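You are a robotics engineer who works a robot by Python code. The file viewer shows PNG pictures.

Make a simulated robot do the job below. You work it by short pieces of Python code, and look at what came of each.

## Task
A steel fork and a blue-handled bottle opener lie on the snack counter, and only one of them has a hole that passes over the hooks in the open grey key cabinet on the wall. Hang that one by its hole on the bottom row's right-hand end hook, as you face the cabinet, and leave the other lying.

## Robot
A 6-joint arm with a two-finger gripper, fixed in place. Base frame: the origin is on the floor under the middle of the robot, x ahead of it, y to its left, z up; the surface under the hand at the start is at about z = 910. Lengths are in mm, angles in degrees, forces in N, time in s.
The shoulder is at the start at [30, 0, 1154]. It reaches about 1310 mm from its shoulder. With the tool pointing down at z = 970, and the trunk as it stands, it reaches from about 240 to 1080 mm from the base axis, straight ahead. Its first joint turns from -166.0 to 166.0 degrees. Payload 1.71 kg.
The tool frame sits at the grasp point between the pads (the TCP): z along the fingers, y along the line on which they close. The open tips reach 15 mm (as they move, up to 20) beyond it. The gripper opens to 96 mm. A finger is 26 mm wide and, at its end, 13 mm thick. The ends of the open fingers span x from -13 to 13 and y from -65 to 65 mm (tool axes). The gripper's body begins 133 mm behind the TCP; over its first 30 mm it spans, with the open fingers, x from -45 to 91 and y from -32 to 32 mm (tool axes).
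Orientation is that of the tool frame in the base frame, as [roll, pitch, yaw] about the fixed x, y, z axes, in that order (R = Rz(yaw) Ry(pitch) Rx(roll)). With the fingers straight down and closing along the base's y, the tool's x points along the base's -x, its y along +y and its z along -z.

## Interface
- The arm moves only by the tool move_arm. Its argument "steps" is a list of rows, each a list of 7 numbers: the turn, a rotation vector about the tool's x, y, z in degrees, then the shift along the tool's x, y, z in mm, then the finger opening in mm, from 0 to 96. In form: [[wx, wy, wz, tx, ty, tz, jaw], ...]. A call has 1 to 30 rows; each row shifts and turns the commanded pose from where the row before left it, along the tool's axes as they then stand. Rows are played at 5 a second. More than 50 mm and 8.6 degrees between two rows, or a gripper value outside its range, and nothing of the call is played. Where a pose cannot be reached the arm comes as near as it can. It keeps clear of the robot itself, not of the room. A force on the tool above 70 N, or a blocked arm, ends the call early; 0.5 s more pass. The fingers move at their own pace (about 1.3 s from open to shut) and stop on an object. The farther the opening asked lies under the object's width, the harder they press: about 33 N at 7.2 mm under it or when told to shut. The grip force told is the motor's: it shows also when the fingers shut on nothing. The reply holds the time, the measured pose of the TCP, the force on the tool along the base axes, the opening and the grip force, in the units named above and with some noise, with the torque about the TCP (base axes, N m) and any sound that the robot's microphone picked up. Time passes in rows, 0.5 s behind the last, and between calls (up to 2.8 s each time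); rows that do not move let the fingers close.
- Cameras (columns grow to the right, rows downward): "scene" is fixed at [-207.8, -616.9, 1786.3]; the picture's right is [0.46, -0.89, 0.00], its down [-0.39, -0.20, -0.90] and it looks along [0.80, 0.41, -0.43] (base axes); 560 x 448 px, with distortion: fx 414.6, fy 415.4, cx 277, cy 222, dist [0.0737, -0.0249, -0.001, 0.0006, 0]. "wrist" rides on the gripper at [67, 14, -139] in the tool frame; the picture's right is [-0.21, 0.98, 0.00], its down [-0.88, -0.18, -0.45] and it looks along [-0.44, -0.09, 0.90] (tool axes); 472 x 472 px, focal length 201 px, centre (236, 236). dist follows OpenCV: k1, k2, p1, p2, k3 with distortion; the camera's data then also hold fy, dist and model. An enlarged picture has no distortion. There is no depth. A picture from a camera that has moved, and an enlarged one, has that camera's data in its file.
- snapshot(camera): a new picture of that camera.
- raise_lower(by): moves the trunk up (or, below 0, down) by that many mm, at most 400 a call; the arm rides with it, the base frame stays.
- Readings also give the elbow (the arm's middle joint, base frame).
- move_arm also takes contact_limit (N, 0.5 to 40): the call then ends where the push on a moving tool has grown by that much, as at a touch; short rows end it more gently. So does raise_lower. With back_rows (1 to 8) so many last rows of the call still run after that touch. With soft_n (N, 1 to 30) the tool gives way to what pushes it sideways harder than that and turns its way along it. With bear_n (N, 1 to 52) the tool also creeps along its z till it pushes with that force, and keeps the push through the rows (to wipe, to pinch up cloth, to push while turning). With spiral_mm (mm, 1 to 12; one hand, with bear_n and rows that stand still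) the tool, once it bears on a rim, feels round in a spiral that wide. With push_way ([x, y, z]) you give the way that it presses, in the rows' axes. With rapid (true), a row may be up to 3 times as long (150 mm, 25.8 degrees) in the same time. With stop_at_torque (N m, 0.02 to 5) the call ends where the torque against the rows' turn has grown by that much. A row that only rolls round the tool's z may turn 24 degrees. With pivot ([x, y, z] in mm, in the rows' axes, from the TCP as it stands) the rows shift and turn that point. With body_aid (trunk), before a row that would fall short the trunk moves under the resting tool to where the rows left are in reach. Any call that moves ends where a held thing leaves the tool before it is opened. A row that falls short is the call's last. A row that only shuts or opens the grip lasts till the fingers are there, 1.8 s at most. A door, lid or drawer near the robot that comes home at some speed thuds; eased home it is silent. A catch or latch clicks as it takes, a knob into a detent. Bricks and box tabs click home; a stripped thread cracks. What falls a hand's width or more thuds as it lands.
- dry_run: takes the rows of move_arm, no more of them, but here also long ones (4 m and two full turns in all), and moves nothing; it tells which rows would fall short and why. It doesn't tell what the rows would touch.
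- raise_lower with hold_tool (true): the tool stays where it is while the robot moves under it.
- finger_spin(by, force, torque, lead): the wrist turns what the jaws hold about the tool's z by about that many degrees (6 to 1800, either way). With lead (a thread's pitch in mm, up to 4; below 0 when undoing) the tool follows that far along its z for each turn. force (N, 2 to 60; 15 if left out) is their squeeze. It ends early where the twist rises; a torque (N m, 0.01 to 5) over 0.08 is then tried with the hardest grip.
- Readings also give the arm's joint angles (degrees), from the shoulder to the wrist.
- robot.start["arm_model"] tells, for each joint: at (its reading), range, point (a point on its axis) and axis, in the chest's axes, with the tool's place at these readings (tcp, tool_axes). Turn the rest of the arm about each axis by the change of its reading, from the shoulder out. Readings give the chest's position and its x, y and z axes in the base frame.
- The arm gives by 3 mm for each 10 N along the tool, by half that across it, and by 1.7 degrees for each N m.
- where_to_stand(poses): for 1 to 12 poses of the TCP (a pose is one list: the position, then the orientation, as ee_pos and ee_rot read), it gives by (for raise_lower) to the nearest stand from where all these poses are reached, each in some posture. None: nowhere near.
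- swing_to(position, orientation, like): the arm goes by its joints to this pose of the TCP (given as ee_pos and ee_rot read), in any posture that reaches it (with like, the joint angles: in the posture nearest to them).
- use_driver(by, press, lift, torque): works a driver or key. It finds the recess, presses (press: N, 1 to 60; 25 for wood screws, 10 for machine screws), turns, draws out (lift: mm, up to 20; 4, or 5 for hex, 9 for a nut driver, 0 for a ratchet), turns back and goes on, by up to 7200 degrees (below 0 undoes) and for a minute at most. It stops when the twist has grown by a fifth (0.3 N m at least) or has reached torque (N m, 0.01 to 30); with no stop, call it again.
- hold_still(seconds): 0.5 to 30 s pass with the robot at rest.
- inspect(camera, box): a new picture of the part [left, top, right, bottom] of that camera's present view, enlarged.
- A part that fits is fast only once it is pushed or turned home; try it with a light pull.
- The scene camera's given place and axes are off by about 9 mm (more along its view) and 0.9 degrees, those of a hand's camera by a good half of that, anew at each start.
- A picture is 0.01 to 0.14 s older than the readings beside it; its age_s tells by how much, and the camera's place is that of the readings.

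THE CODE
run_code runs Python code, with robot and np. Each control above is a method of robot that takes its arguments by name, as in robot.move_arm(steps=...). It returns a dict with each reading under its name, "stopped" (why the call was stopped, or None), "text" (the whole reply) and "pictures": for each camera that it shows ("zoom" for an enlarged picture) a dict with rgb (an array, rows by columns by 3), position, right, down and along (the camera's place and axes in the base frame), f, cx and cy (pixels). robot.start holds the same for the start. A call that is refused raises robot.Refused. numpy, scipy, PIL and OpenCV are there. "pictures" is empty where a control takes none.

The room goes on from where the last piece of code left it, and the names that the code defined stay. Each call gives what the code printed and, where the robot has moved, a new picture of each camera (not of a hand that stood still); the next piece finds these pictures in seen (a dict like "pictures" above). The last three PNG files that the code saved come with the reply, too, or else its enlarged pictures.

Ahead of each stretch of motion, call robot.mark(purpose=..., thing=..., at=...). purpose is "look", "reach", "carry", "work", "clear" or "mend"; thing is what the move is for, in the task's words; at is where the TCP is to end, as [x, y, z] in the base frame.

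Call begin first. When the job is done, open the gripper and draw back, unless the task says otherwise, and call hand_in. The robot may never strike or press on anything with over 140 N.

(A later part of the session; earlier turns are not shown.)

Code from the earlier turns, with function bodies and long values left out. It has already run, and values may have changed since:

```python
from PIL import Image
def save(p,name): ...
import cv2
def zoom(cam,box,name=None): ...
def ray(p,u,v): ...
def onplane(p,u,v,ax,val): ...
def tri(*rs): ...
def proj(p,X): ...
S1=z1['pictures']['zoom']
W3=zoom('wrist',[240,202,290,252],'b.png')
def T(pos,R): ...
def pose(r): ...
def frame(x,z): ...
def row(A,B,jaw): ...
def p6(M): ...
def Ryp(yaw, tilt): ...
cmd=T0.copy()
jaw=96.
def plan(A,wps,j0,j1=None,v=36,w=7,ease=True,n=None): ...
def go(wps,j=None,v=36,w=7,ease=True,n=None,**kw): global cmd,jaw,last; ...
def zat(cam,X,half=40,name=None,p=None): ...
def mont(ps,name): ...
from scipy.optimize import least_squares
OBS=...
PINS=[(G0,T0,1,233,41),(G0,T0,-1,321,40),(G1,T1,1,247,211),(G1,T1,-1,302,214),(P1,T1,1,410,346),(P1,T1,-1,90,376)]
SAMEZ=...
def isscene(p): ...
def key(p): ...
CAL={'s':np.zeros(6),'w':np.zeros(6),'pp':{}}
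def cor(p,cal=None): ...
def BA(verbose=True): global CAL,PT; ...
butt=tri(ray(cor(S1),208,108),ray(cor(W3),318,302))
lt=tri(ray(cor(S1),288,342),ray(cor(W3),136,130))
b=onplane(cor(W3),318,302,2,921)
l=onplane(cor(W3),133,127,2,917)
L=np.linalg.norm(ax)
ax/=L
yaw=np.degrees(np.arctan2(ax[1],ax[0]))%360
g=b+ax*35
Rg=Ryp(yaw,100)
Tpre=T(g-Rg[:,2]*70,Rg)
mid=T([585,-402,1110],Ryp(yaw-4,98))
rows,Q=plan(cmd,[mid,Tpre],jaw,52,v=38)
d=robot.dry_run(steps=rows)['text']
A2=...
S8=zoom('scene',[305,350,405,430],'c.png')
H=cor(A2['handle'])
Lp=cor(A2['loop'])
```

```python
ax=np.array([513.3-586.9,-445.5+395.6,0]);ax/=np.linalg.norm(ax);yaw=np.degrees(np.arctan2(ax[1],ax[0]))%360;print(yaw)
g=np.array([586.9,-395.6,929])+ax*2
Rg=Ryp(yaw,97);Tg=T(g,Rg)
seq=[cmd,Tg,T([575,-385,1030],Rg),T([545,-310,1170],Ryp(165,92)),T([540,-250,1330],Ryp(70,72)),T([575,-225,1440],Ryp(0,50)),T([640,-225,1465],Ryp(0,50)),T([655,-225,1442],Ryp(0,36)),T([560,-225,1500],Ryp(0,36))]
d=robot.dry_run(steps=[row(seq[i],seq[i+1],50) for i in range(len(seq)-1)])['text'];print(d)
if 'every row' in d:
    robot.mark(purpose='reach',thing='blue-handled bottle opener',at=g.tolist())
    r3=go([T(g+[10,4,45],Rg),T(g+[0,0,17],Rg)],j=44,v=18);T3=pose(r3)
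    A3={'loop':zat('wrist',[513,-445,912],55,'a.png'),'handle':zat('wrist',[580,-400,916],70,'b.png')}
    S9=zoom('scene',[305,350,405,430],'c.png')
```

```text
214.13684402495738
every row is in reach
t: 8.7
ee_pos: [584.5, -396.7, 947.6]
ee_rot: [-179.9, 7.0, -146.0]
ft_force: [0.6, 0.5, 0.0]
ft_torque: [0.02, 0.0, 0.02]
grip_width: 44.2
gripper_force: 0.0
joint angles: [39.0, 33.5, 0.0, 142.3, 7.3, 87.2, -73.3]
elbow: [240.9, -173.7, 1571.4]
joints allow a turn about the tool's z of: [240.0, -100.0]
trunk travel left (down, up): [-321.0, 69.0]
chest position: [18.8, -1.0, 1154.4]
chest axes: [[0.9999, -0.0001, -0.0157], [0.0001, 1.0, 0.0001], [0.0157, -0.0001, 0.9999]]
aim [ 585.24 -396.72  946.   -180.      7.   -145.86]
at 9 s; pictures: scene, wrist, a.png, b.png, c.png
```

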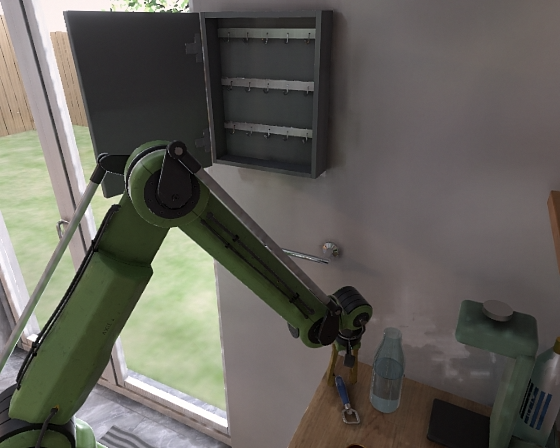

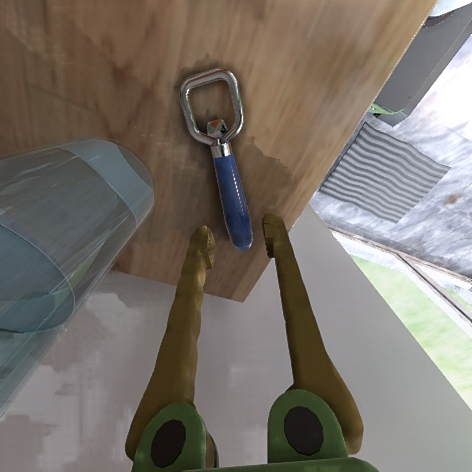

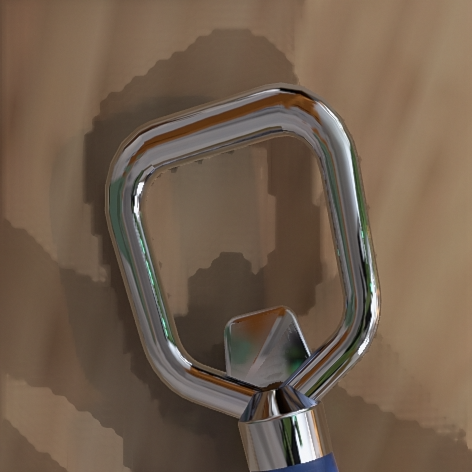

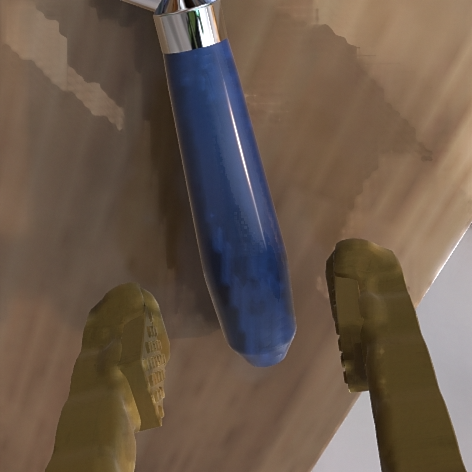

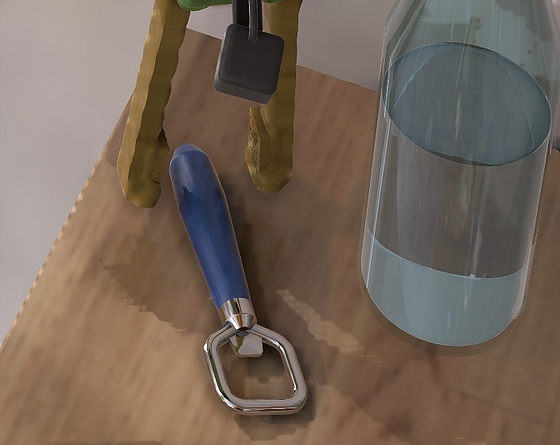

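```python
A3['corner']=zoom('wrist',[200,260,280,340],'a.png')
OBS['tabL'].append((A3['loop'],227,322));OBS['tabR'].append((A3['loop'],287,307))
OBS['ferTop'].append((A3['loop'],293,463));OBS['ferTop2'].append((A3['loop'],278,415))
OBS['shad']=[(A2['loop'],215,157),(A3['loop'],229,252)]
BA(False);print({k:PT[k] for k in ('tabL','tabR','ferTop','ferTop2','shad','corner','tip5')})
def ortho(p,c,z,half=25,res=.2):
    p=cor(p);xs=np.arange(-half,half,res);X,Y=np.meshgrid(xs+c[0],xs+c[1]);D=np.stack([X,Y,X*0+z],-1)-p['position']
    Z=D@p['along'];u=p['cx']+p['f']*(D@p['right'])/Z;v=p['cy']+p['f']*(D@p['down'])/Z
    return cv2.remap(p['rgb'],u.astype('f4'),v.astype('f4'),cv2.INTER_LINEAR)
for pa,pb,c,h in ((A2['handle'],A3['handle'],(548,-392),12),(A2['loop'],A3['loop'],(511,-447),6),(A2['handle'],A3['handle'],(570,-440),12)):
    sc=[]
    for z in np.arange(895,922,1.):
        a=cv2.cvtColor(ortho(pa,c,z,h),cv2.COLOR_RGB2GRAY).astype('f4');b=cv2.cvtColor(ortho(pb,c,z,h),cv2.COLOR_RGB2GRAY).astype('f4')
        a-=cv2.GaussianBlur(a,(0,0),8);b-=cv2.GaussianBlur(b,(0,0),8);sc.append((np.corrcoef(a.ravel(),b.ravel())[0,1],z))
    print(max(sc))
H=cor(A3['handle']);Ti=np.linalg.inv(T3)
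for n,(a,b_) in dict(fer=((163,53),(228,39)),wide=((202,270),(287,253))).items():
    pa,pb=onplane(H,*a,2,915),onplane(H,*b_,2,915);print(n,(pa+pb)/2,np.linalg.norm(pa-pb).round(1),Ti@np.r_[(pa+pb)/2,1])
```

```text
cost 18.189592136764617 n 80 scene [-0.04 -0.02  0.53  4.87 -2.27 -3.47] [0.13 0.27 0.26 3.69 3.66 4.19] wrist [-0.02  0.1  -0.44 -2.66 -0.69 -2.43] [0.14 0.18 0.35 0.78 2.59 3.65] pin [   4.52   17.69 -115.64]
{'tabL': array([ 524.13, -446.18,  911.76]), 'tabR': array([ 518.37, -437.77,  912.42]), 'ferTop': array([ 539.82, -428.39,  918.21]), 'ferTop2': array([ 533.27, -433.46,  918.79]), 'shad': array([ 515.  , -449.19,  907.07]), 'corner': array([ 703.76, -338.1 ,  905.6 ]), 'tip5': array([ 704.56, -223.12, 1529.3 ])}
(np.float64(0.35021642547546283), np.float64(901.0))
(np.float64(0.849061091121489), np.float64(905.0))
(np.float64(0.5100344270650506), np.float64(903.0))
fer [ 540.18 -428.59  915.  ] 15.0 [58.14 -1.61 25.71  1.  ]
wide [ 586.88 -396.84  915.  ] 23.5 [ 2.09 -1.39 32.59  1.  ]
at 9 s; pictures: a.png
```

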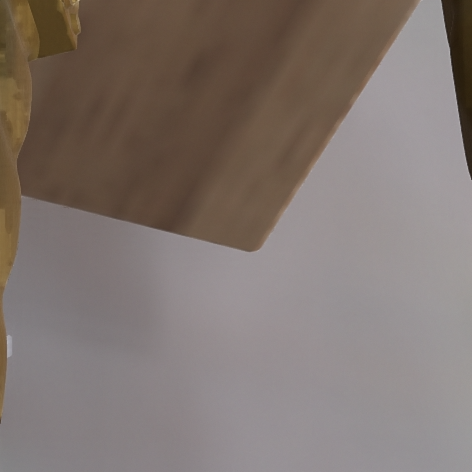

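```python
def lin(A,deltas,j):
    # base-frame shifts -> rows
    return [[0.,0.,0.]+[float(x) for x in A[:3,:3].T@np.array(d,float)]+[float(j)] for d in deltas]
lat=-cmd[:3,1]*0.5
ds=[lat+[0,0,-5],lat+[0,0,-5],[0,0,-4],[0,0,-2]]+[[0,0,-1.3]]*8
robot.mark(purpose='reach',thing='blue-handled bottle opener',at=[585.8,-397.5,925])
r4=robot.move_arm(steps=lin(cmd,ds,44),contact_limit=3);print(r4['text'])
S10=zoom('scene',[305,350,405,430],'c.png')
A4={'handle':zat('wrist',[580,-400,916],60,'b.png')}
```

```text
t: 10.6
ee_pos: [585.7, -397.2, 929.1]
ee_rot: [-180.0, 7.0, -145.9]
ft_force: [-0.9, 0.4, 0.5]
ft_torque: [0.02, 0.02, -0.02]
grip_width: 44.2
gripper_force: 0.1
joint angles: [39.0, 35.1, 0.0, 144.0, 7.2, 87.3, -73.3]
elbow: [255.1, -182.3, 1560.9]
joints allow a turn about the tool's z of: [240.0, -100.0]
trunk travel left (down, up): [-321.0, 69.0]
chest position: [18.8, -1.0, 1154.4]
chest axes: [[0.9999, 0.0, -0.0157], [0.0, 1.0, 0.0], [0.0157, 0.0, 0.9999]]
stopped in row 7: the force on the tool changed by as much as was asked; the commanded pose now lies on the row's line, as far along as the tool got
at 11 s; pictures: scene, wrist, c.png, b.png
```

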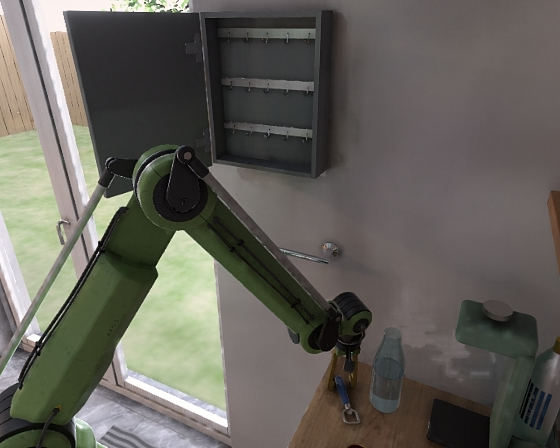

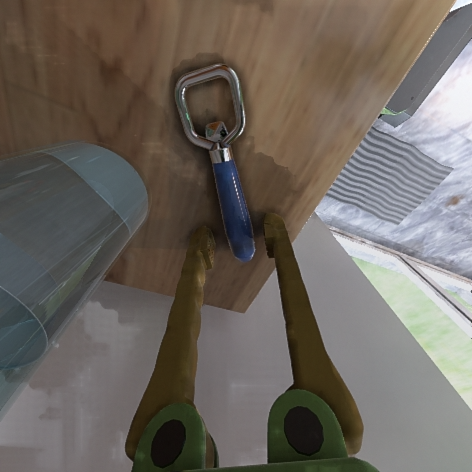

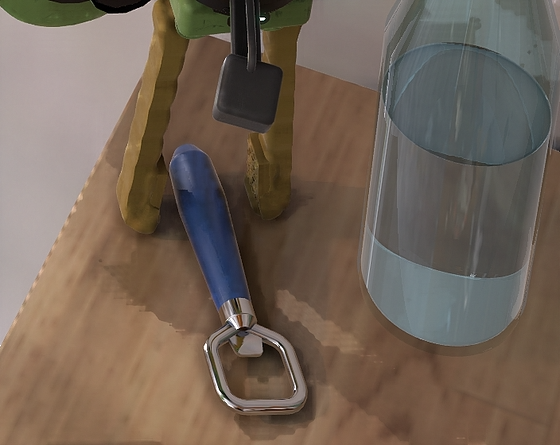

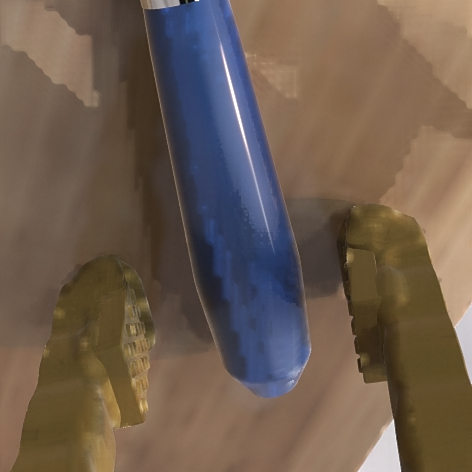

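```python
cmd=T([r4['ee_pos'][0]+.3,r4['ee_pos'][1]-.3,r4['ee_pos'][2]],Rg)
robot.mark(purpose='reach',thing='blue-handled bottle opener',at=[585.8,-397.5,929.7])
r5=robot.move_arm(steps=lin(cmd,[[0,0,.7]],30)+lin(cmd,[[0,0,0]],0));print(r5['text'])
cmd[2,3]+=.7;jaw=0.;T5=pose(r5)
S10=zoom('scene',[305,350,405,430],'c.png')
A5={'handle':zoom('wrist',[175,155,295,275],'b.png'),'loop':zoom('wrist',[155,55,265,165],'a.png')}
```

```text
t: 12.0
ee_pos: [585.4, -397.7, 930.7]
ee_rot: [-180.0, 6.8, -146.1]
ft_force: [0.0, -0.3, 0.6]
ft_torque: [0.02, -0.01, 0.03]
grip_width: 22.2
gripper_force: 32.7
joint angles: [39.0, 35.1, 0.0, 143.9, 7.1, 87.4, -73.2]
elbow: [252.2, -178.4, 1560.2]
joints allow a turn about the tool's z of: [240.0, -100.0]
trunk travel left (down, up): [-321.0, 69.0]
chest position: [18.8, -1.0, 1154.4]
chest axes: [[0.9999, 0.0, -0.0157], [0.0, 1.0, 0.0], [0.0157, 0.0, 0.9999]]
at 12 s; pictures: scene, wrist, c.png, b.png, a.png
```

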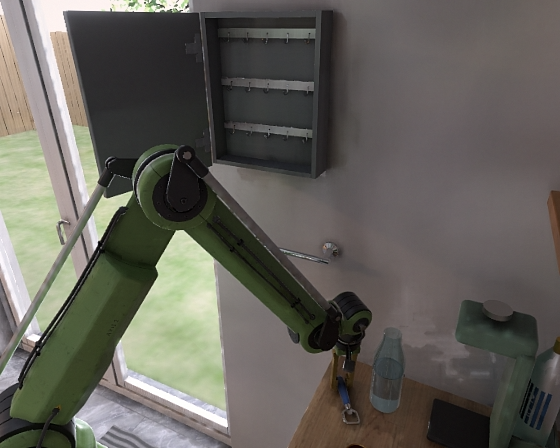

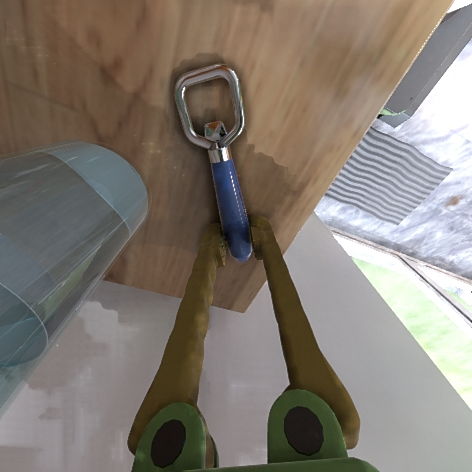

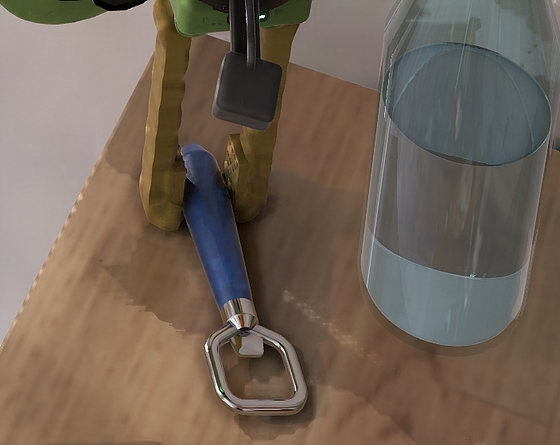

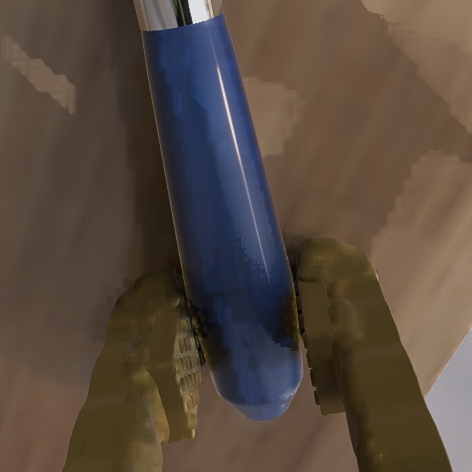

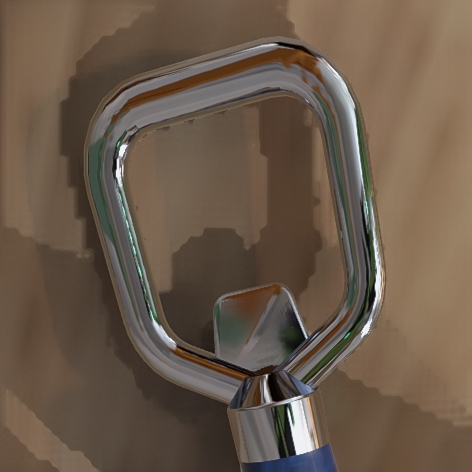

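```python
import inspect as _i
ZPRI=[('corner',909.0,1.5),('shad',909.3,1.0)]
def BA(verbose=True):
    global CAL,PT
    names=list(OBS);keys=sorted({key(p) for o in OBS.values() for p,_,_ in o if not isscene(p)})
    X0=[tri(*[ray(cor(p),u,v) for p,u,v in OBS[n]])[0] for n in names]
    x0=np.r_[CAL['s'],CAL['w'],[5,18,-115],np.zeros(6*len(keys)),np.ravel(X0)]
    def un(x):
        cal={'s':x[:6],'w':x[6:12],'pp':{k:x[15+6*i:21+6*i] for i,k in enumerate(keys)}}
        return cal,x[12:15],dict(zip(names,x[15+6*len(keys):].reshape(-1,3)))
    def f(x):
        cal,pin,P=un(x);r=[cal['s']/[.6,.6,.6,6,6,9],cal['w']/[.35,.35,.35,3,3,4]]
        for k in keys: r.append(cal['pp'][k]/[.06,.06,.06,.4,.4,.4])
        cache={}
        for n in names:
            for p,u,v in OBS[n]:
                if id(p) not in cache: cache[id(p)]=cor(p,cal)
                r.append((proj(cache[id(p)],P[n])-[u,v])/1.3)
        for p,Tt,s,u,v in PINS:
            r.append((proj(cor(p,dict(cal,pp={})),(Tt@[pin[0],s*pin[1],pin[2],1])[:3])-[u,v])/(2.5 if isscene(p) else 4))
        r.append([(P[a][2]-P[b][2])/.6 for a,b in SAMEZ])
        r.append([(P[n][2]-z)/s for n,z,s in ZPRI])
        return np.concatenate(r)
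    s=least_squares(f,x0,loss='soft_l1');CAL,pin,PT=un(s.x)
    cov=np.linalg.inv(s.jac.T@s.jac);sd=np.sqrt(np.diag(cov));_,_,SD=un(sd)
    print('cost',s.cost,'n',len(s.fun)-len(s.x),'scene',CAL['s'],sd[:6],'wrist',CAL['w'],sd[6:12],'pin',pin)
    for n in (names if verbose is True else verbose or []): print(n,PT[n],SD[n],[round(float(np.linalg.norm(proj(cor(p),PT[n])-[u,v])),1) for p,u,v in OBS[n]])
OBS['corner'].append((A3['corner'],257,253))
BA(['tip5','base5','FBRi','tabL','tabR','ferTop','corner','shad'])
Lp=cor(A5['loop'])
print('bar',tri(ray(Lp,203,78),ray(cor(S10),268,407)))
bar=onplane(Lp,203,79,2,912.6);barT=(np.linalg.inv(T5)@np.r_[bar,1])[:3];print(bar,barT)
tab=onplane(Lp,248,290,2,914.5);print(tab,np.linalg.norm(tab-bar))
hT=(np.linalg.inv(T5)@[585.4,-397.7,919,1])[:3];aT=(barT-hT)/np.linalg.norm(barT-hT);off=np.degrees(np.arctan2(-aT[2],aT[0]));print(hT,aT,off)
def Tbar(p,t,yaw=0):
    R=Ryp(yaw,t+off);return T(np.array(p,float)-R@barT,R)
Tph=Tbar([665,-224,1541],39)
c0=cmd[:3,3]
wps=[T(c0+[0,1,30],Rg),T(c0+[-10,20,110],Ryp(200,96)),T([550,-325,1175],Ryp(140,90)),T([540,-270,1315],Ryp(72,76)),T([555,-235,1420],Ryp(18,58)),Tph]
rows,Q=plan(cmd,wps,0,0,v=24,w=7);print(len(rows))
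for r,q in zip(rows,Q[1:]): print(round(np.linalg.norm(r[:3]),1),round(np.linalg.norm(r[3:6]),1),q[:3,3],(q@np.r_[barT,1])[:3],(q@[0,0,-255,1])[:3])
```

```text
cost 19.541091623587217 n 83 scene [-0.08  0.01  0.46  4.23 -5.09 -6.9 ] [0.14 0.26 0.26 3.65 2.73 3.91] wrist [-0.04  0.05 -0.51 -2.92 -0.07 -6.24] [0.14 0.17 0.34 0.76 2.41 2.5 ] pin [   5.81   17.67 -119.41]
tip5 [ 703.77 -223.08 1532.37] [3.93 2.64 2.08] [0.1, 0.1, 0.1]
base5 [ 728.19 -222.86 1543.6 ] [4.13 2.76 2.12] [0.0, 0.2, 0.4]
FBRi [ 683.57 -255.28 1458.83] [3.69 2.43 2.14] [1.0, 1.2, 0.6]
tabL [ 522.98 -447.43  914.52] [2.58 1.91 1.79] [0.9, 1.5, 1.0]
tabR [ 517.19 -438.99  915.17] [2.56 1.9  1.72] [0.6, 0.3, 0.5]
ferTop [ 538.71 -429.56  921.02] [2.54 1.89 1.87] [0.6, 1.0, 1.2]
corner [ 703.07 -339.09  907.68] [3.06 2.33 1.82] [1.0, 1.2, 0.5, 1.3, 0.5]
shad [ 513.8  -450.5   909.42] [2.61 1.95 0.98] [1.0, 1.0]
bar (array([ 497.84, -458.56,  913.29]), [0.405657903054763, 0.40565790305468585])
[ 497.76 -458.24  912.6 ] [107.9   -1.37   5.36]
[ 519.38 -444.07  914.5 ] 25.91496680062435
[ 1.39 -0.   11.62] [ 1.   -0.01 -0.06] 3.3612352820457763
37
0.1 7.9 [ 586.12 -397.44  937.71] [ 498.85 -458.39  919.24] [ 560.4  -414.91 1190.81]
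0.1 15.9 [ 586.15 -396.95  953.57] [ 498.96 -458.02  935.08] [ 560.43 -414.47 1206.66]
1.4 24.1 [ 584.95 -394.19  977.46] [ 496.26 -453.12  959.14] [ 559.18 -410.86 1230.6 ]
3.5 24.3 [ 582.32 -389.1  1001.09] [ 490.11 -442.49  983.23] [ 556.52 -403.66 1254.36]
5.0 23.9 [ 578.82 -382.62 1023.85] [ 482.19 -427.79 1006.65] [ 553.28 -394.22 1277.31]
5.9 22.7 [ 575.02 -375.73 1045.12] [ 474.15 -410.8  1028.72] [ 550.22 -383.97 1298.77]
6.3 20.9 [ 571.31 -369.06 1064.54] [ 467.08 -392.92 1049.05] [ 547.82 -373.95 1318.41]
6.6 19.2 [ 567.76 -362.64 1082.33] [ 461.34 -374.41 1067.83] [ 546.18 -364.4  1336.41]
6.9 17.9 [ 564.38 -356.44 1098.75] [ 457.17 -355.48 1085.33] [ 545.31 -355.52 1353.03]
7.0 16.7 [ 561.19 -350.42 1114.04] [ 454.77 -336.36 1101.81] [ 545.17 -347.46 1368.52]
7.2 15.9 [ 558.22 -344.54 1128.48] [ 454.24 -317.32 1117.54] [ 545.66 -340.38 1383.14]
7.2 15.2 [ 555.49 -338.77 1142.33] [ 455.62 -298.67 1132.81] [ 546.65 -334.41 1397.13]
7.3 14.9 [ 553.02 -333.07 1155.83] [ 458.87 -280.68 1147.89] [ 547.96 -329.64 1410.76]
7.2 14.7 [ 550.84 -327.41 1169.26] [ 463.86 -263.61 1163.09] [ 549.4  -326.12 1424.25]
7.1 14.9 [ 548.95 -321.74 1182.86] [ 470.4  -247.67 1178.66] [ 550.75 -323.83 1437.85]
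7.0 15.1 [ 547.36 -316.05 1196.72] [ 478.29 -233.   1194.71] [ 551.77 -322.69 1451.59]
7.0 15.2 [ 546.01 -310.38 1210.77] [ 487.32 -219.67 1211.15] [ 552.18 -322.52 1465.41]
6.9 15.3 [ 544.88 -304.72 1224.96] [ 497.31 -207.76 1227.89] [ 551.77 -323.12 1479.2 ]
6.9 15.4 [ 543.92 -299.1  1239.23] [ 508.06 -197.34 1244.84] [ 550.35 -324.26 1492.9 ]
6.9 15.4 [ 543.09 -293.53 1253.51] [ 519.39 -188.46 1261.9 ] [ 547.77 -325.69 1506.43]
6.9 15.3 [ 542.35 -288.03 1267.74] [ 531.11 -181.16 1278.98] [ 543.93 -327.16 1519.72]
6.9 15.1 [ 541.67 -282.6  1281.87] [ 543.05 -175.5  1295.99] [ 538.76 -328.39 1532.71]
7.0 15.0 [ 541.   -277.28 1295.83] [ 555.02 -171.5  1312.81] [ 532.25 -329.09 1545.36]
7.0 14.7 [ 540.3  -272.06 1309.56] [ 566.81 -169.21 1329.35] [ 524.43 -328.99 1557.62]
7.1 14.4 [ 539.54 -266.97 1323.01] [ 578.22 -168.64 1345.54] [ 515.39 -327.84 1569.46]
7.2 14.1 [ 538.87 -262.03 1336.18] [ 589.1  -169.77 1361.42] [ 505.26 -325.5  1580.85]
7.2 13.8 [ 538.53 -257.26 1349.12] [ 599.34 -172.48 1377.19] [ 494.22 -321.94 1591.77]
7.2 13.6 [ 538.79 -252.69 1361.91] [ 608.87 -176.59 1393.06] [ 482.47 -317.1  1602.13]
7.1 13.5 [ 539.92 -248.34 1374.6 ] [ 617.68 -181.81 1409.24] [ 470.23 -310.91 1611.78]
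7.0 13.5 [ 542.18 -244.24 1387.25] [ 625.8  -187.83 1425.95] [ 457.72 -303.28 1620.5 ]
6.9 13.7 [ 545.83 -240.41 1399.92] [ 633.33 -194.3  1443.39] [ 445.23 -294.17 1627.99]
6.8 14.3 [ 551.13 -236.88 1412.66] [ 640.41 -200.88 1461.72] [ 433.1  -283.52 1633.84]
6.8 15.1 [ 558.34 -233.66 1425.55] [ 647.18 -207.2  1481.05] [ 421.73 -271.35 1637.55]
6.9 16.1 [ 567.33 -230.74 1438.58] [ 653.65 -213.11 1501.12] [ 411.83 -257.6  1638.88]
7.0 16.8 [ 577.53 -228.01 1451.7 ] [ 659.63 -218.65 1521.31] [ 404.31 -242.26 1638.3 ]
4.7 11.5 [ 584.7  -226.25 1460.49] [ 663.29 -222.23 1534.53] [ 401.   -231.17 1637.27]
2.3 5.8 [ 588.33 -225.37 1464.88] [ 665. -224. 1541.] [ 399.91 -225.37 1636.7 ]
at 12 s; pictures: none, as the robot has not moved
```

```python
Tph=Tbar([662,-223,1544],39)
Tl=T(c0+[-3,8,70],Ryp(208,97))
wps=[T([552,-330,1165],Ryp(140,90)),T([540,-270,1320],Ryp(72,75)),T([555,-235,1428],Ryp(18,55)),Tph]
ra,_=plan(cmd,[Tl],0,0,v=22);rb,_=plan(Tl,wps,0,0,v=24,n=30)
print(max(np.linalg.norm(r[:3]) for r in rb))
robot.mark(purpose='carry',thing='blue-handled bottle opener',at=Tbar([714,-223,1529],32)[:3,3].tolist())
r6=go([Tl],v=22)
d=robot.dry_run(steps=rb)['text'];print(d)
A6=zoom('wrist',[155,55,265,165],'a.png')
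if not r6['stopped'] and r6['grip_width']>20 and 'every row' in d:
    r7=go(wps,v=24,n=30);T7=pose(r7)
    A7={'loop':zoom('wrist',[155,55,265,165],'a.png'),'hook':zat('wrist',[712,-223,1530],40,'b.png')}
    S11=zoom('scene',[245,105,339,180],'c.png')
```

```text
7.953728581319095
t: 13.7
ee_pos: [581.5, -389.6, 1000.8]
ee_rot: [-180.0, 6.8, -151.8]
ft_force: [-0.4, -1.1, -1.0]
ft_torque: [-0.02, 0.02, -0.03]
grip_width: 22.2
gripper_force: 32.5
joint angles: [38.6, 27.6, 0.0, 136.7, 6.9, 86.6, -67.2]
elbow: [212.2, -144.2, 1596.9]
joints allow a turn about the tool's z of: [230.0, -100.0]
trunk travel left (down, up): [-321.0, 69.0]
chest position: [18.9, -1.1, 1154.4]
chest axes: [[0.9999, 0.0, -0.0158], [0.0, 1.0, 0.0002], [0.0158, -0.0002, 0.9999]]
aim [ 583.  -389.5  999.8 -180.     7.  -152. ]
every row is in reach
t: 20.7
ee_pos: [583.8, -222.8, 1468.8]
ee_rot: [-180.0, -47.8, 0.3]
ft_force: [-0.1, -0.5, -1.1]
ft_torque: [-0.01, 0.02, 0.02]
grip_width: 22.2
gripper_force: 33.1
joint angles: [33.1, -17.6, 0.0, 88.1, 32.0, 51.2, 135.1]
elbow: [-99.7, 81.9, 1630.7]
joints allow a turn about the tool's z of: [30.0, -310.0]
trunk travel left (down, up): [-321.0, 69.0]
chest position: [18.6, -1.0, 1154.4]
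chest axes: [[0.9999, 0.0, -0.0155], [0.0, 1.0, 0.0], [0.0155, 0.0, 0.9999]]
aim [ 585.33 -224.37 1467.88  180.    -47.64    0.  ]
at 21 s; pictures: scene, wrist, a.png, b.png, c.png
```

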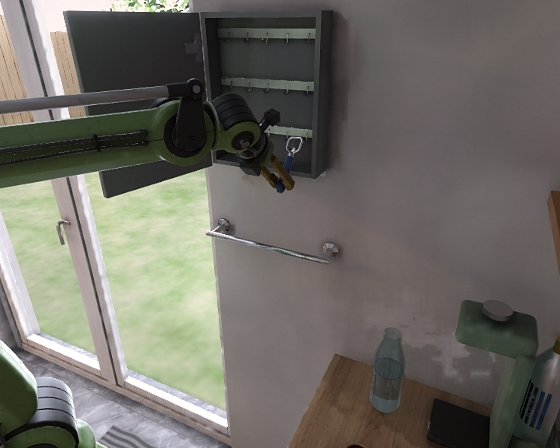

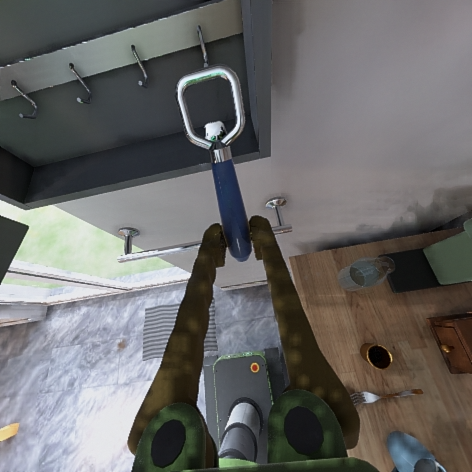

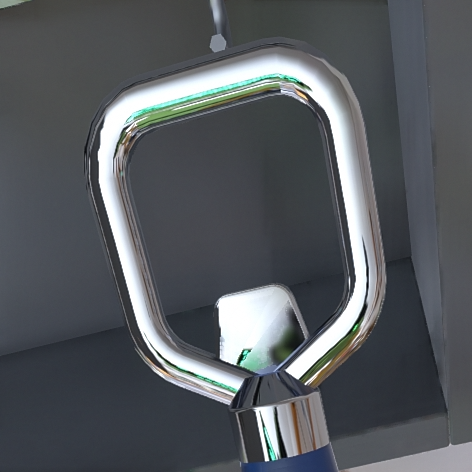

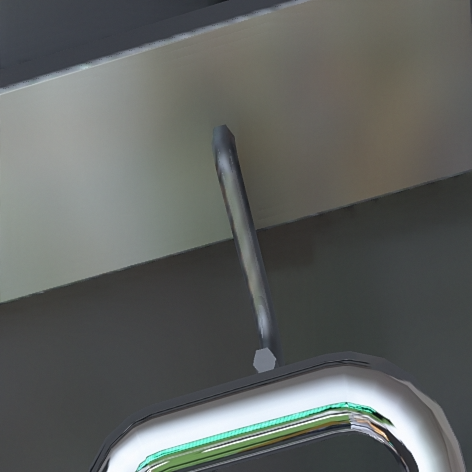

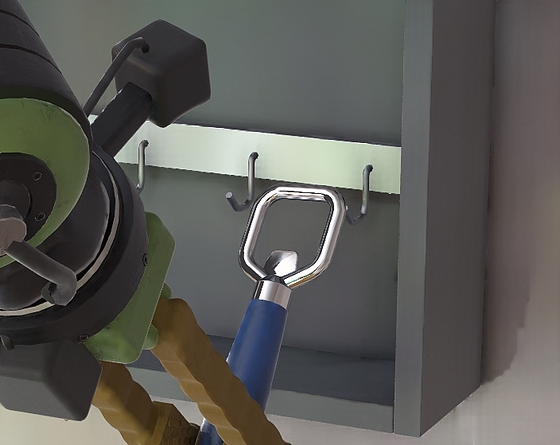

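```python
A7['h34']=zoom('wrist',[62,30,156,124],'a.png')
A7['cr']=zoom('wrist',[210,100,290,180],'b.png')
A7['h2']=zoom('wrist',[0,60,80,140])
A7['cl']=zoom('wrist',[0,150,80,230])
mont([A7['h2'],A7['cl']],'c.png')
```

```text
at 21 s; pictures: a.png, b.png, c.png
```

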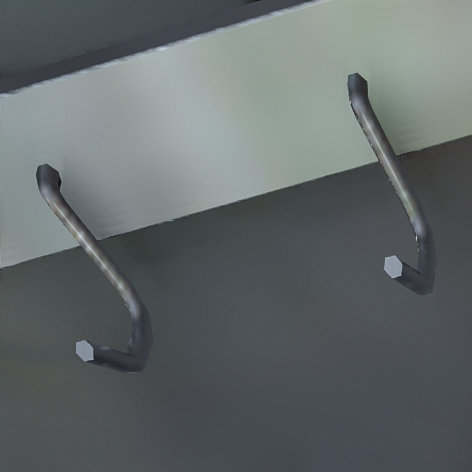

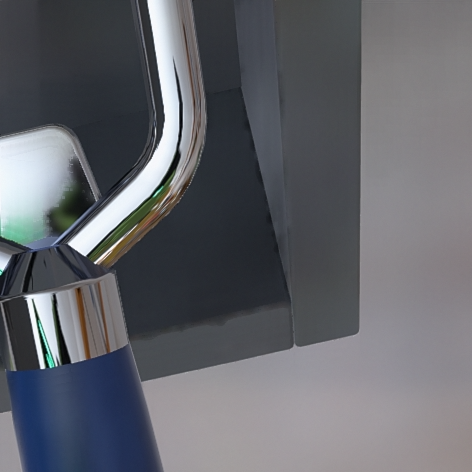

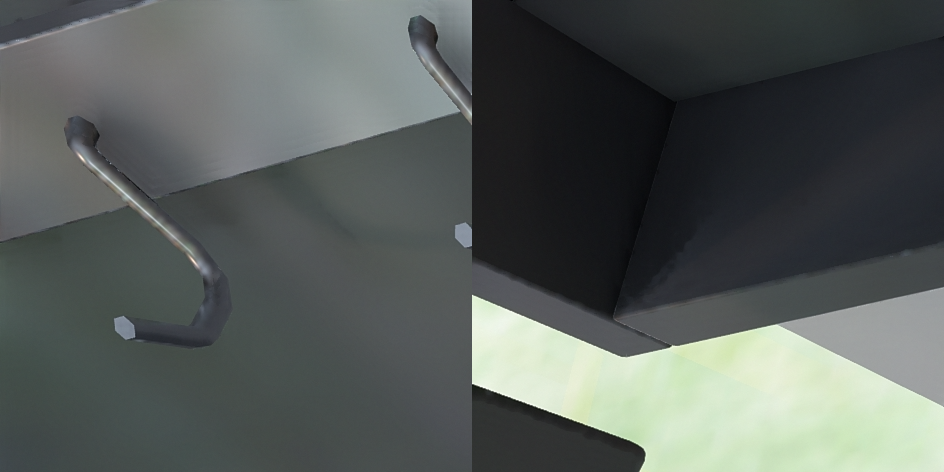

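```python
OBS['tip5'].append((A7['hook'],264,360));OBS['base5'].append((A7['hook'],223,137))
OBS['tip4'].append((A7['h34'],393,266));OBS['base4'].append((A7['h34'],358,84))
OBS['tip3'].append((A7['h34'],85,351));OBS['base3'].append((A7['h34'],49,177))
OBS['tip2'].append((A7['h2'],125,328));OBS['base2'].append((A7['h2'],82,132))
OBS['seam'].append((A7['cr'],294,346));OBS['FBRo'].append((A7['cr'],359,333));OBS['FBRi'].append((A7['cr'],291,301))
OBS['FBLi'].append((A7['cl'],142,319));OBS['BBLi'].append((A7['cl'],204,101))
OBS['FBRo'].append((S11,420,436))
OBS['bar7']=[(A7['loop'],203,79),(S11,303,191)]
OBS['fer7']=[(A7['loop'],284,457),(S11,268,301)]
BA(['tip5','tip4','tip3','tip2','base5','base2','FBRi','FBLi','FBRo','bar7','fer7'])
print('pred bar',(T7@np.r_[barT,1])[:3])
y2=(PT['tip2'][1]+PT['base2'][1])/2
prof=np.array([onplane(cor(A7['h2']),u,v,1,y2) for u,v in ((125,328),(200,336),(218,303),(213,272),(84,150),(82,132))]);print(prof-prof[0])
```

```text
cost 32.63646164405421 n 113 scene [ -0.05  -0.08   0.25   4.22  -2.12 -10.49] [0.11 0.17 0.19 2.56 2.24 3.33] wrist [-0.11 -0.12 -0.64 -2.69 -3.62 -8.21] [0.11 0.09 0.28 0.72 0.84 2.1 ] pin [   6.89   18.24 -118.58]
tip5 [ 704.06 -220.58 1530.33] [1.47 1.31 1.85] [0.7, 0.1, 0.2, 0.2]
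tip4 [ 702.92 -168.06 1530.42] [1.76 1.4  1.88] [0.3, 0.9, 0.1, 0.4]
tip3 [ 701.64 -115.83 1530.37] [2.08 1.53 1.91] [0.5, 0.1, 0.1]
tip2 [ 700.83  -63.57 1530.34] [2.17 1.62 1.89] [0.6, 0.4, 0.2]
base5 [ 728.78 -220.41 1541.84] [1.58 1.43 1.87] [1.4, 0.8, 0.4, 0.8]
base2 [ 724.71  -63.99 1541.58] [2.49 1.79 1.93] [0.6, 0.8, 0.4]
FBRi [ 681.47 -254.08 1457.13] [1.22 1.07 1.81] [0.3, 2.1, 1.1, 0.7]
FBLi [ 676.97   20.51 1456.91] [2.2  1.61 1.85] [1.3, 1.3, 0.1]
FBRo [ 681.12 -266.11 1446.23] [1.26 1.04 1.82] [0.9, 1.0, 1.2, 0.9, 1.2]
bar7 [ 663.87 -220.71 1547.34] [2.51 1.19 2.18] [0.4, 1.9]
fer7 [ 628.38 -220.82 1511.44] [1.49 1.01 1.91] [0.6, 3.4]
pred bar [ 660.24 -221.03 1545.13]
[[ 0.    0.    0.  ]
 [ 8.3   0.   -7.74]
 [16.25  0.   -8.42]
 [20.7   0.   -6.71]
 [21.89  0.   10.18]
 [24.39  0.   11.02]]
at 21 s; pictures: none, as the robot has not moved
```

```python
bar=onplane(cor(A5['loop']),203,79,2,912.6);b1=(np.linalg.inv(T5)@np.r_[bar,1])[:3];b2=(np.linalg.inv(T7)@np.r_[PT['bar7'],1])[:3]
print(barT,b1,b2)
barT=(b1*2+b2)/3;aT=(barT-hT)/np.linalg.norm(barT-hT);off=np.degrees(np.arctan2(-aT[2],aT[0]));print(barT,off)
err=T7[:3,3]-cmd[:3,3];print('err',err,(T7@np.r_[barT,1])[:3]-(cmd@np.r_[barT,1])[:3])
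tip=PT['tip5'].copy()
Tov=Tbar(tip+[9,0,10.5]-[-1,1.5,0.8],37,1)
print(p6(Tov))
robot.mark(purpose='carry',thing='blue-handled bottle opener',at=Tbar(tip+[10,0,-3],32,1)[:3,3].tolist())
r8=go([Tov],v=5,contact_limit=3);T8=pose(r8)
A8={'loop':zoom('wrist',[165,45,255,135],'a.png')}
S12=zoom('scene',[258,102,352,177])
Image.fromarray(S12['rgb']).resize((1120,890),Image.LANCZOS).save('c.png')
print('bar-tip',(T8@np.r_[barT,1])[:3]-tip)
```

```text
[107.9   -1.37   5.36] [111.69  -0.9    4.91] [111.97  -1.68   6.56]
[111.78  -1.16   5.46] 3.1917056944085505
err [-1.53  1.57  0.92] [-1.76  1.99  1.14]
[637.7858855501678, -224.57467521914765, 1458.1686305384612, 180.0, -49.80829430559145, 1.0000000000000013]
t: 23.8
ee_pos: [636.5, -222.8, 1458.0]
ee_rot: [179.8, -49.7, 1.4]
ft_force: [-0.3, -0.5, -0.6]
ft_torque: [0.01, -0.01, 0.02]
grip_width: 22.2
gripper_force: 32.9
joint angles: [30.3, -12.8, 0.0, 91.4, 32.4, 48.7, 136.0]
elbow: [-65.9, 56.5, 1640.8]
joints allow a turn about the tool's z of: [30.0, -310.0]
trunk travel left (down, up): [-321.0, 69.0]
chest position: [18.6, -0.9, 1154.4]
chest axes: [[0.9999, 0.0, -0.0156], [0.0, 1.0, 0.0], [0.0156, 0.0, 0.9999]]
aim [ 637.79 -224.57 1458.17  180.    -49.81    1.  ]
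bar-tip [8.85 0.79 9.38]
at 24 s; pictures: scene, wrist, a.png, c.png
```

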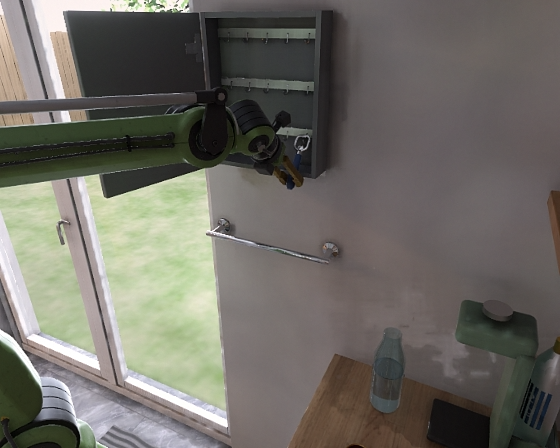

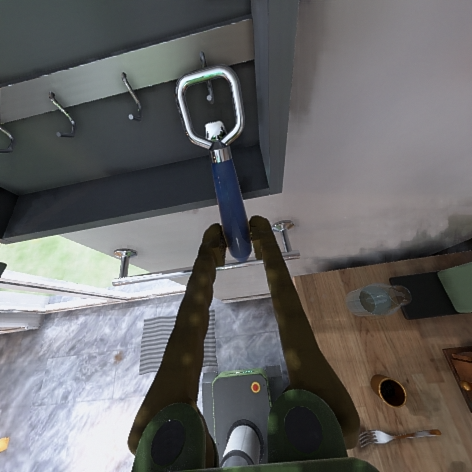

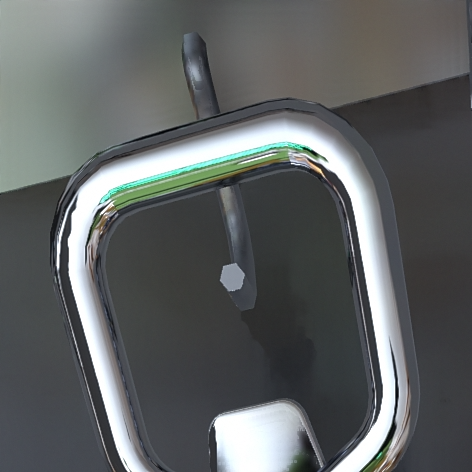

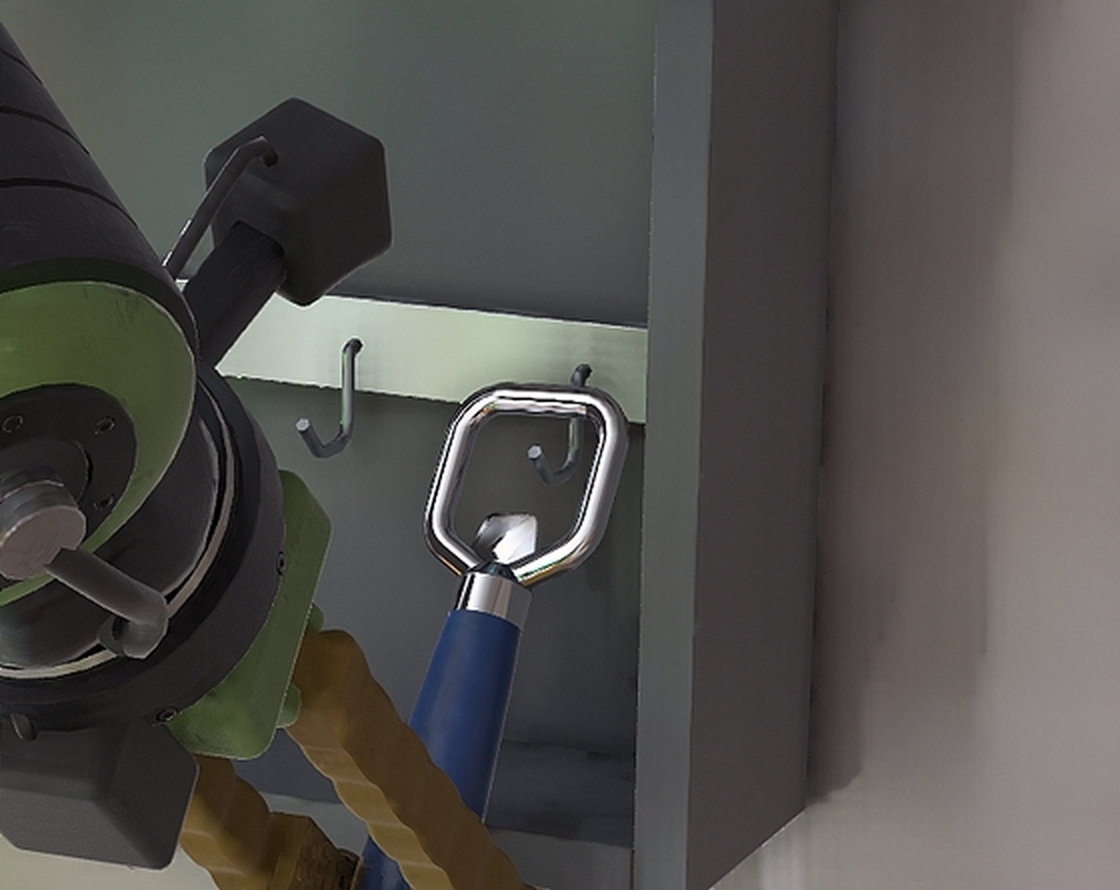

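```python
OBS['tip5']+= [(A8['loop'],233,277),(S12,267.3,226.3)];OBS['base5'].append((A8['loop'],193,46))
del OBS['bar7'],OBS['fer7']
BA(['tip5','base5','FBRi','FBLi']);tip=PT['tip5'].copy()
outer=[(52,262),(58,205),(74,172),(100,152),(200,120),(285,98),(322,104),(356,128),(380,165),(394,215),(419,370),(418,410),(404,450),(83,440),(68,360)]
inner=[(106,275),(107,235),(124,212),(216,187),(296,168),(322,180),(338,212),(373,390),(369,432),(340,465),(140,435),(122,355)]
def loop3(p,pts,Tt,dz):
    n=Tt[:3,:3]@np.cross(aT,[0,1,0]);c=(Tt@np.r_[barT,1])[:3]+n*dz;out=[]
    for u,v in pts:
        o,d=ray(cor(p),u,v);out.append(o+d*((c-o)@n)/(d@n))
    return np.array(out)
ims=[]
for dz in (-4,-2,0):
    im=cv2.resize(S12['rgb'][170:310,195:335],None,fx=3,fy=3,interpolation=cv2.INTER_CUBIC)
    P=loop3(A8['loop'],outer+inner,T8,dz)
    for X in P:
        u,v=(proj(cor(S12),X)-[195,170]+.5)*3;cv2.circle(im,(int(u),int(v)),2,(255,0,0),-1)
    ims.append(im);print(dz,'bar',(P[4]+P[18])/2-tip,'ycentre',(P[:15,1].max()+P[:15,1].min())/2-tip[1],(P[15:,1].max()+P[15:,1].min())/2-tip[1],np.ptp(P[:15,1]))
Image.fromarray(np.hstack(ims)).save('a.png')
```

```text
cost 31.45934258926785 n 117 scene [ -0.08   0.03   0.36   2.91  -2.58 -10.16] [0.11 0.14 0.17 2.35 2.21 3.3 ] wrist [-0.09 -0.13 -0.5  -2.82 -3.92 -8.27] [0.11 0.09 0.25 0.69 0.8  2.09] pin [   7.61   18.19 -118.63]
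tip5 [ 703.59 -221.92 1530.46] [1.42 1.06 1.82] [0.5, 0.1, 0.2, 1.0, 0.7, 0.5]
base5 [ 728.63 -221.68 1541.86] [1.58 1.16 1.85] [1.5, 0.9, 0.4, 0.6, 0.3]
FBRi [ 681.21 -255.15 1457.24] [1.22 0.87 1.78] [0.2, 2.0, 1.1, 0.7]
FBLi [ 677.59   19.42 1457.06] [2.13 1.51 1.82] [1.3, 1.1, 0.0]
-4 bar [ 5.16 -0.38 10.32] ycentre 1.091598474152363 0.4592553873652605 42.63554644507954
-2 bar [ 6.97 -0.18  9.4 ] ycentre 1.3114038643961976 0.6706327723948107 43.203802215187096
0 bar [8.78 0.02 8.49] ycentre 1.5312092546400606 0.8820101574243608 43.77205798529462
at 24 s; pictures: a.png
```

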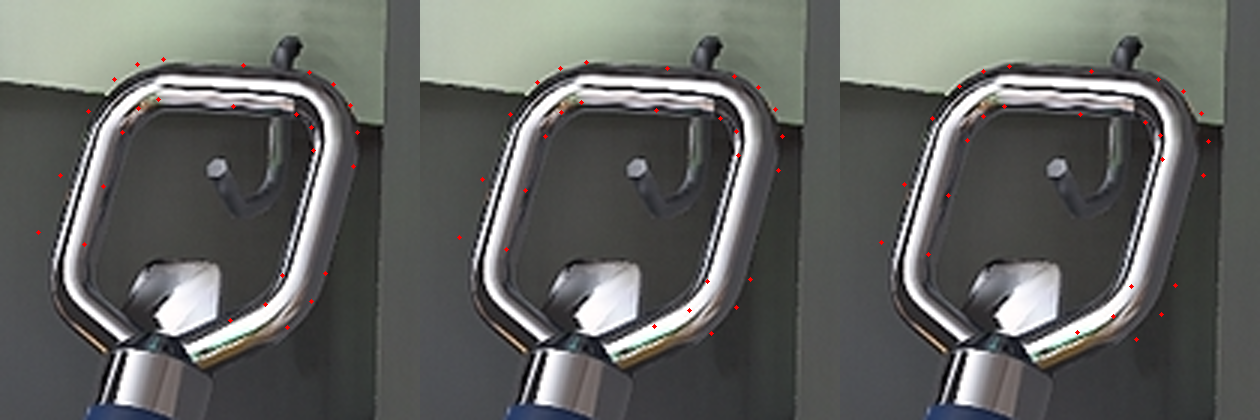

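```python
barW=tip+[6.8,0.8,9.5]
barT=(np.linalg.inv(T8)@np.r_[barW,1])[:3];print(barT)
e=barW-(cmd@np.r_[barT,1])[:3];print(e)
Ta=Tbar(tip+[10,0,3]-e,35,1);Tb=Tbar(tip+[10.8,0,-2.8]-e,32.5,1)
robot.mark(purpose='carry',thing='blue-handled bottle opener',at=Tb[:3,3].tolist())
r9=go([Ta,Tb],v=2.5,contact_limit=2.5);T9=pose(r9)
A9={'loop':zoom('wrist',[165,30,265,130],'a.png')}
S13=zoom('scene',[255,115,355,195])
Image.fromarray(S13['rgb']).resize((1120,890),Image.LANCZOS).save('c.png')
print('bar-tip',(T9@np.r_[barT,1])[:3]-tip)
```

```text
[110.31   0.11   3.36]
[-1.14  2.28 -0.31]
t: 26.4
ee_pos: [645.0, -223.4, 1443.8]
ee_rot: [179.7, -53.4, 1.3]
ft_force: [0.2, 0.5, 1.2]
ft_torque: [-0.03, -0.09, 0.0]
grip_width: 22.2
gripper_force: 32.8
joint angles: [30.3, -12.6, 0.0, 94.9, 35.8, 46.1, 133.7]
elbow: [-61.3, 55.2, 1639.5]
joints allow a turn about the tool's z of: [30.0, -300.0]
trunk travel left (down, up): [-321.0, 69.0]
chest position: [18.6, -0.9, 1154.4]
chest axes: [[0.9999, 0.0, -0.0155], [0.0, 1.0, 0.0], [0.0155, 0.0, 0.9999]]
stopped in row 10: the force on the tool changed by as much as was asked; the commanded pose now lies on the row's line, as far along as the tool got
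aim [ 648.45 -225.26 1440.33  180.    -54.31    1.  ]
bar-tip [ 9.86 -0.06 -0.1 ]
at 26 s; pictures: scene, wrist, a.png, c.png
```

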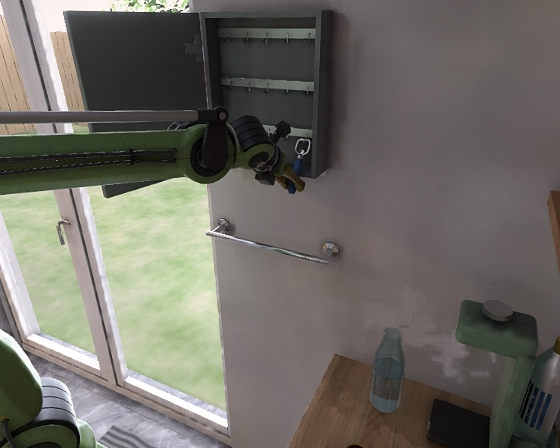

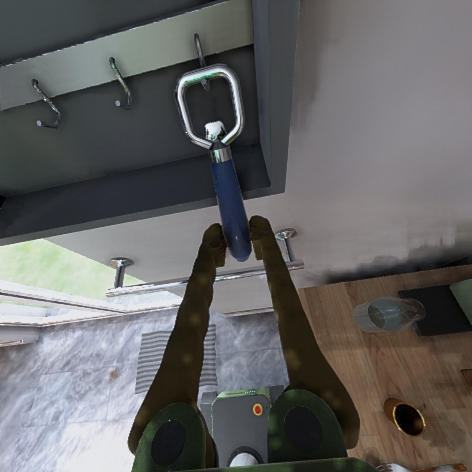

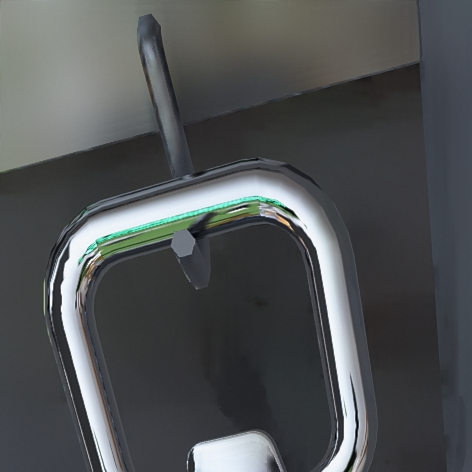

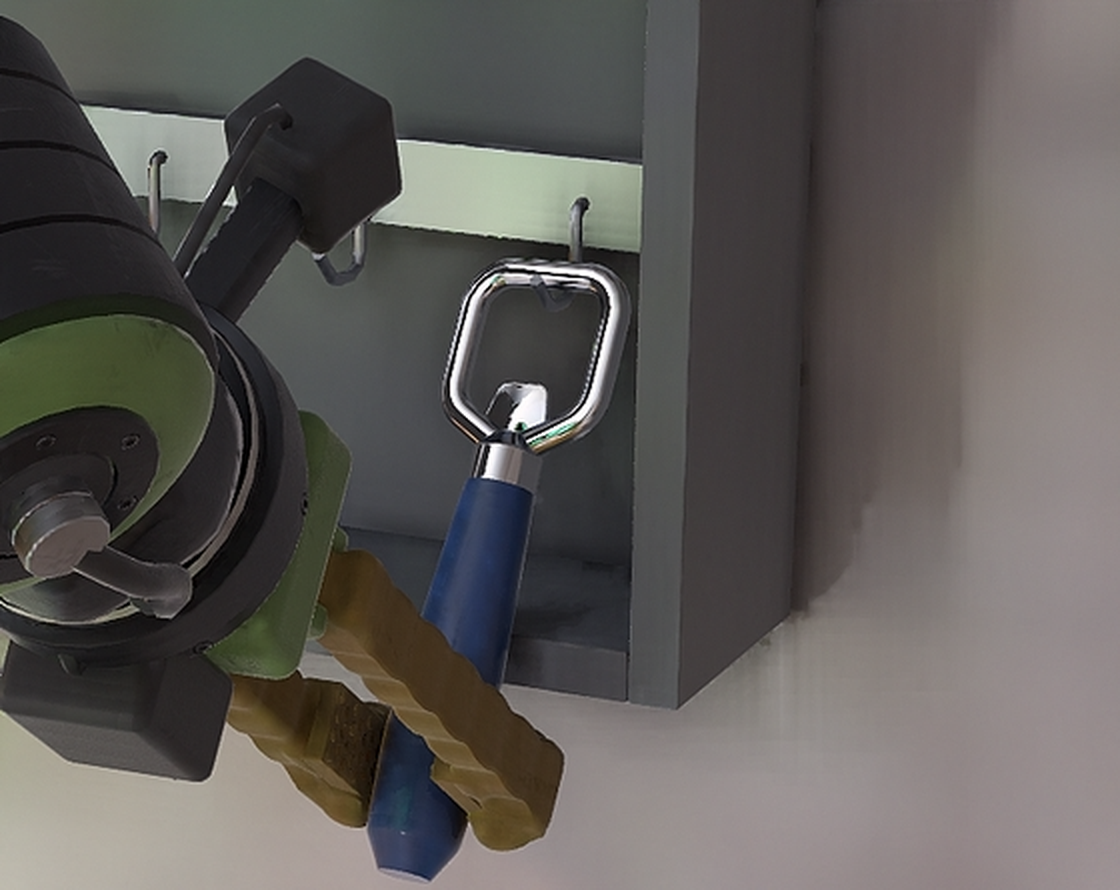

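```python
h=robot.hold_still(seconds=1);print(h['text'])
p=cor(A9['loop']);print('tip pred',proj(p,tip),'base pred',proj(p,PT['base5']))
print('tip scene',proj(cor(S13),tip)*2)
for n,(u,v) in dict(bar=(552,272),butt=(402,874),fer=(504,487)).items(): 
    X=onplane(cor(S13),u/2,v/2,1,-222.5);print(n,X,X-tip)
print(onplane(p,186,207,1,tip[1]-0.5), tri(ray(p,186,207),ray(cor(S13),552/2,272/2))[0]-tip)
S14=zoom('scene',[282,126,324,160],'b.png')
A9b=zoom('wrist',[155,55,265,165]);mont([A7['loop'],A9b],'a.png')
```

```text
t: 27.4
ee_pos: [645.2, -223.8, 1443.4]
ee_rot: [-180.0, -53.8, 0.9]
ft_force: [-0.4, 0.0, -0.5]
mean force: [-0.08, 0.13, 0.14]
ft_torque: [-0.02, 0.01, 0.0]
grip_width: 22.2
gripper_force: 33.2
joint angles: [30.5, -12.7, 0.0, 95.2, 36.5, 45.9, 133.3]
elbow: [-61.3, 55.2, 1639.5]
trunk travel left (down, up): [-321.0, 69.0]
chest position: [18.7, -0.9, 1154.4]
chest axes: [[0.9999, 0.0, -0.0156], [0.0, 1.0, 0.0], [0.0156, 0.0, 0.9999]]
tip pred [194.34 258.38] base pred [159.34  44.12]
tip scene [536.46 279.55]
bar [ 710.65 -222.5  1530.51] [ 7.06 -0.58  0.05]
butt [ 636.68 -222.5  1415.43] [ -66.91   -0.58 -115.02]
fer [ 687.07 -222.5  1488.34] [-16.52  -0.58 -42.11]
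[ 704.46 -222.42 1535.34] [11.64  0.98 -0.51]
at 27 s; pictures: scene, wrist, b.png, a.png
```

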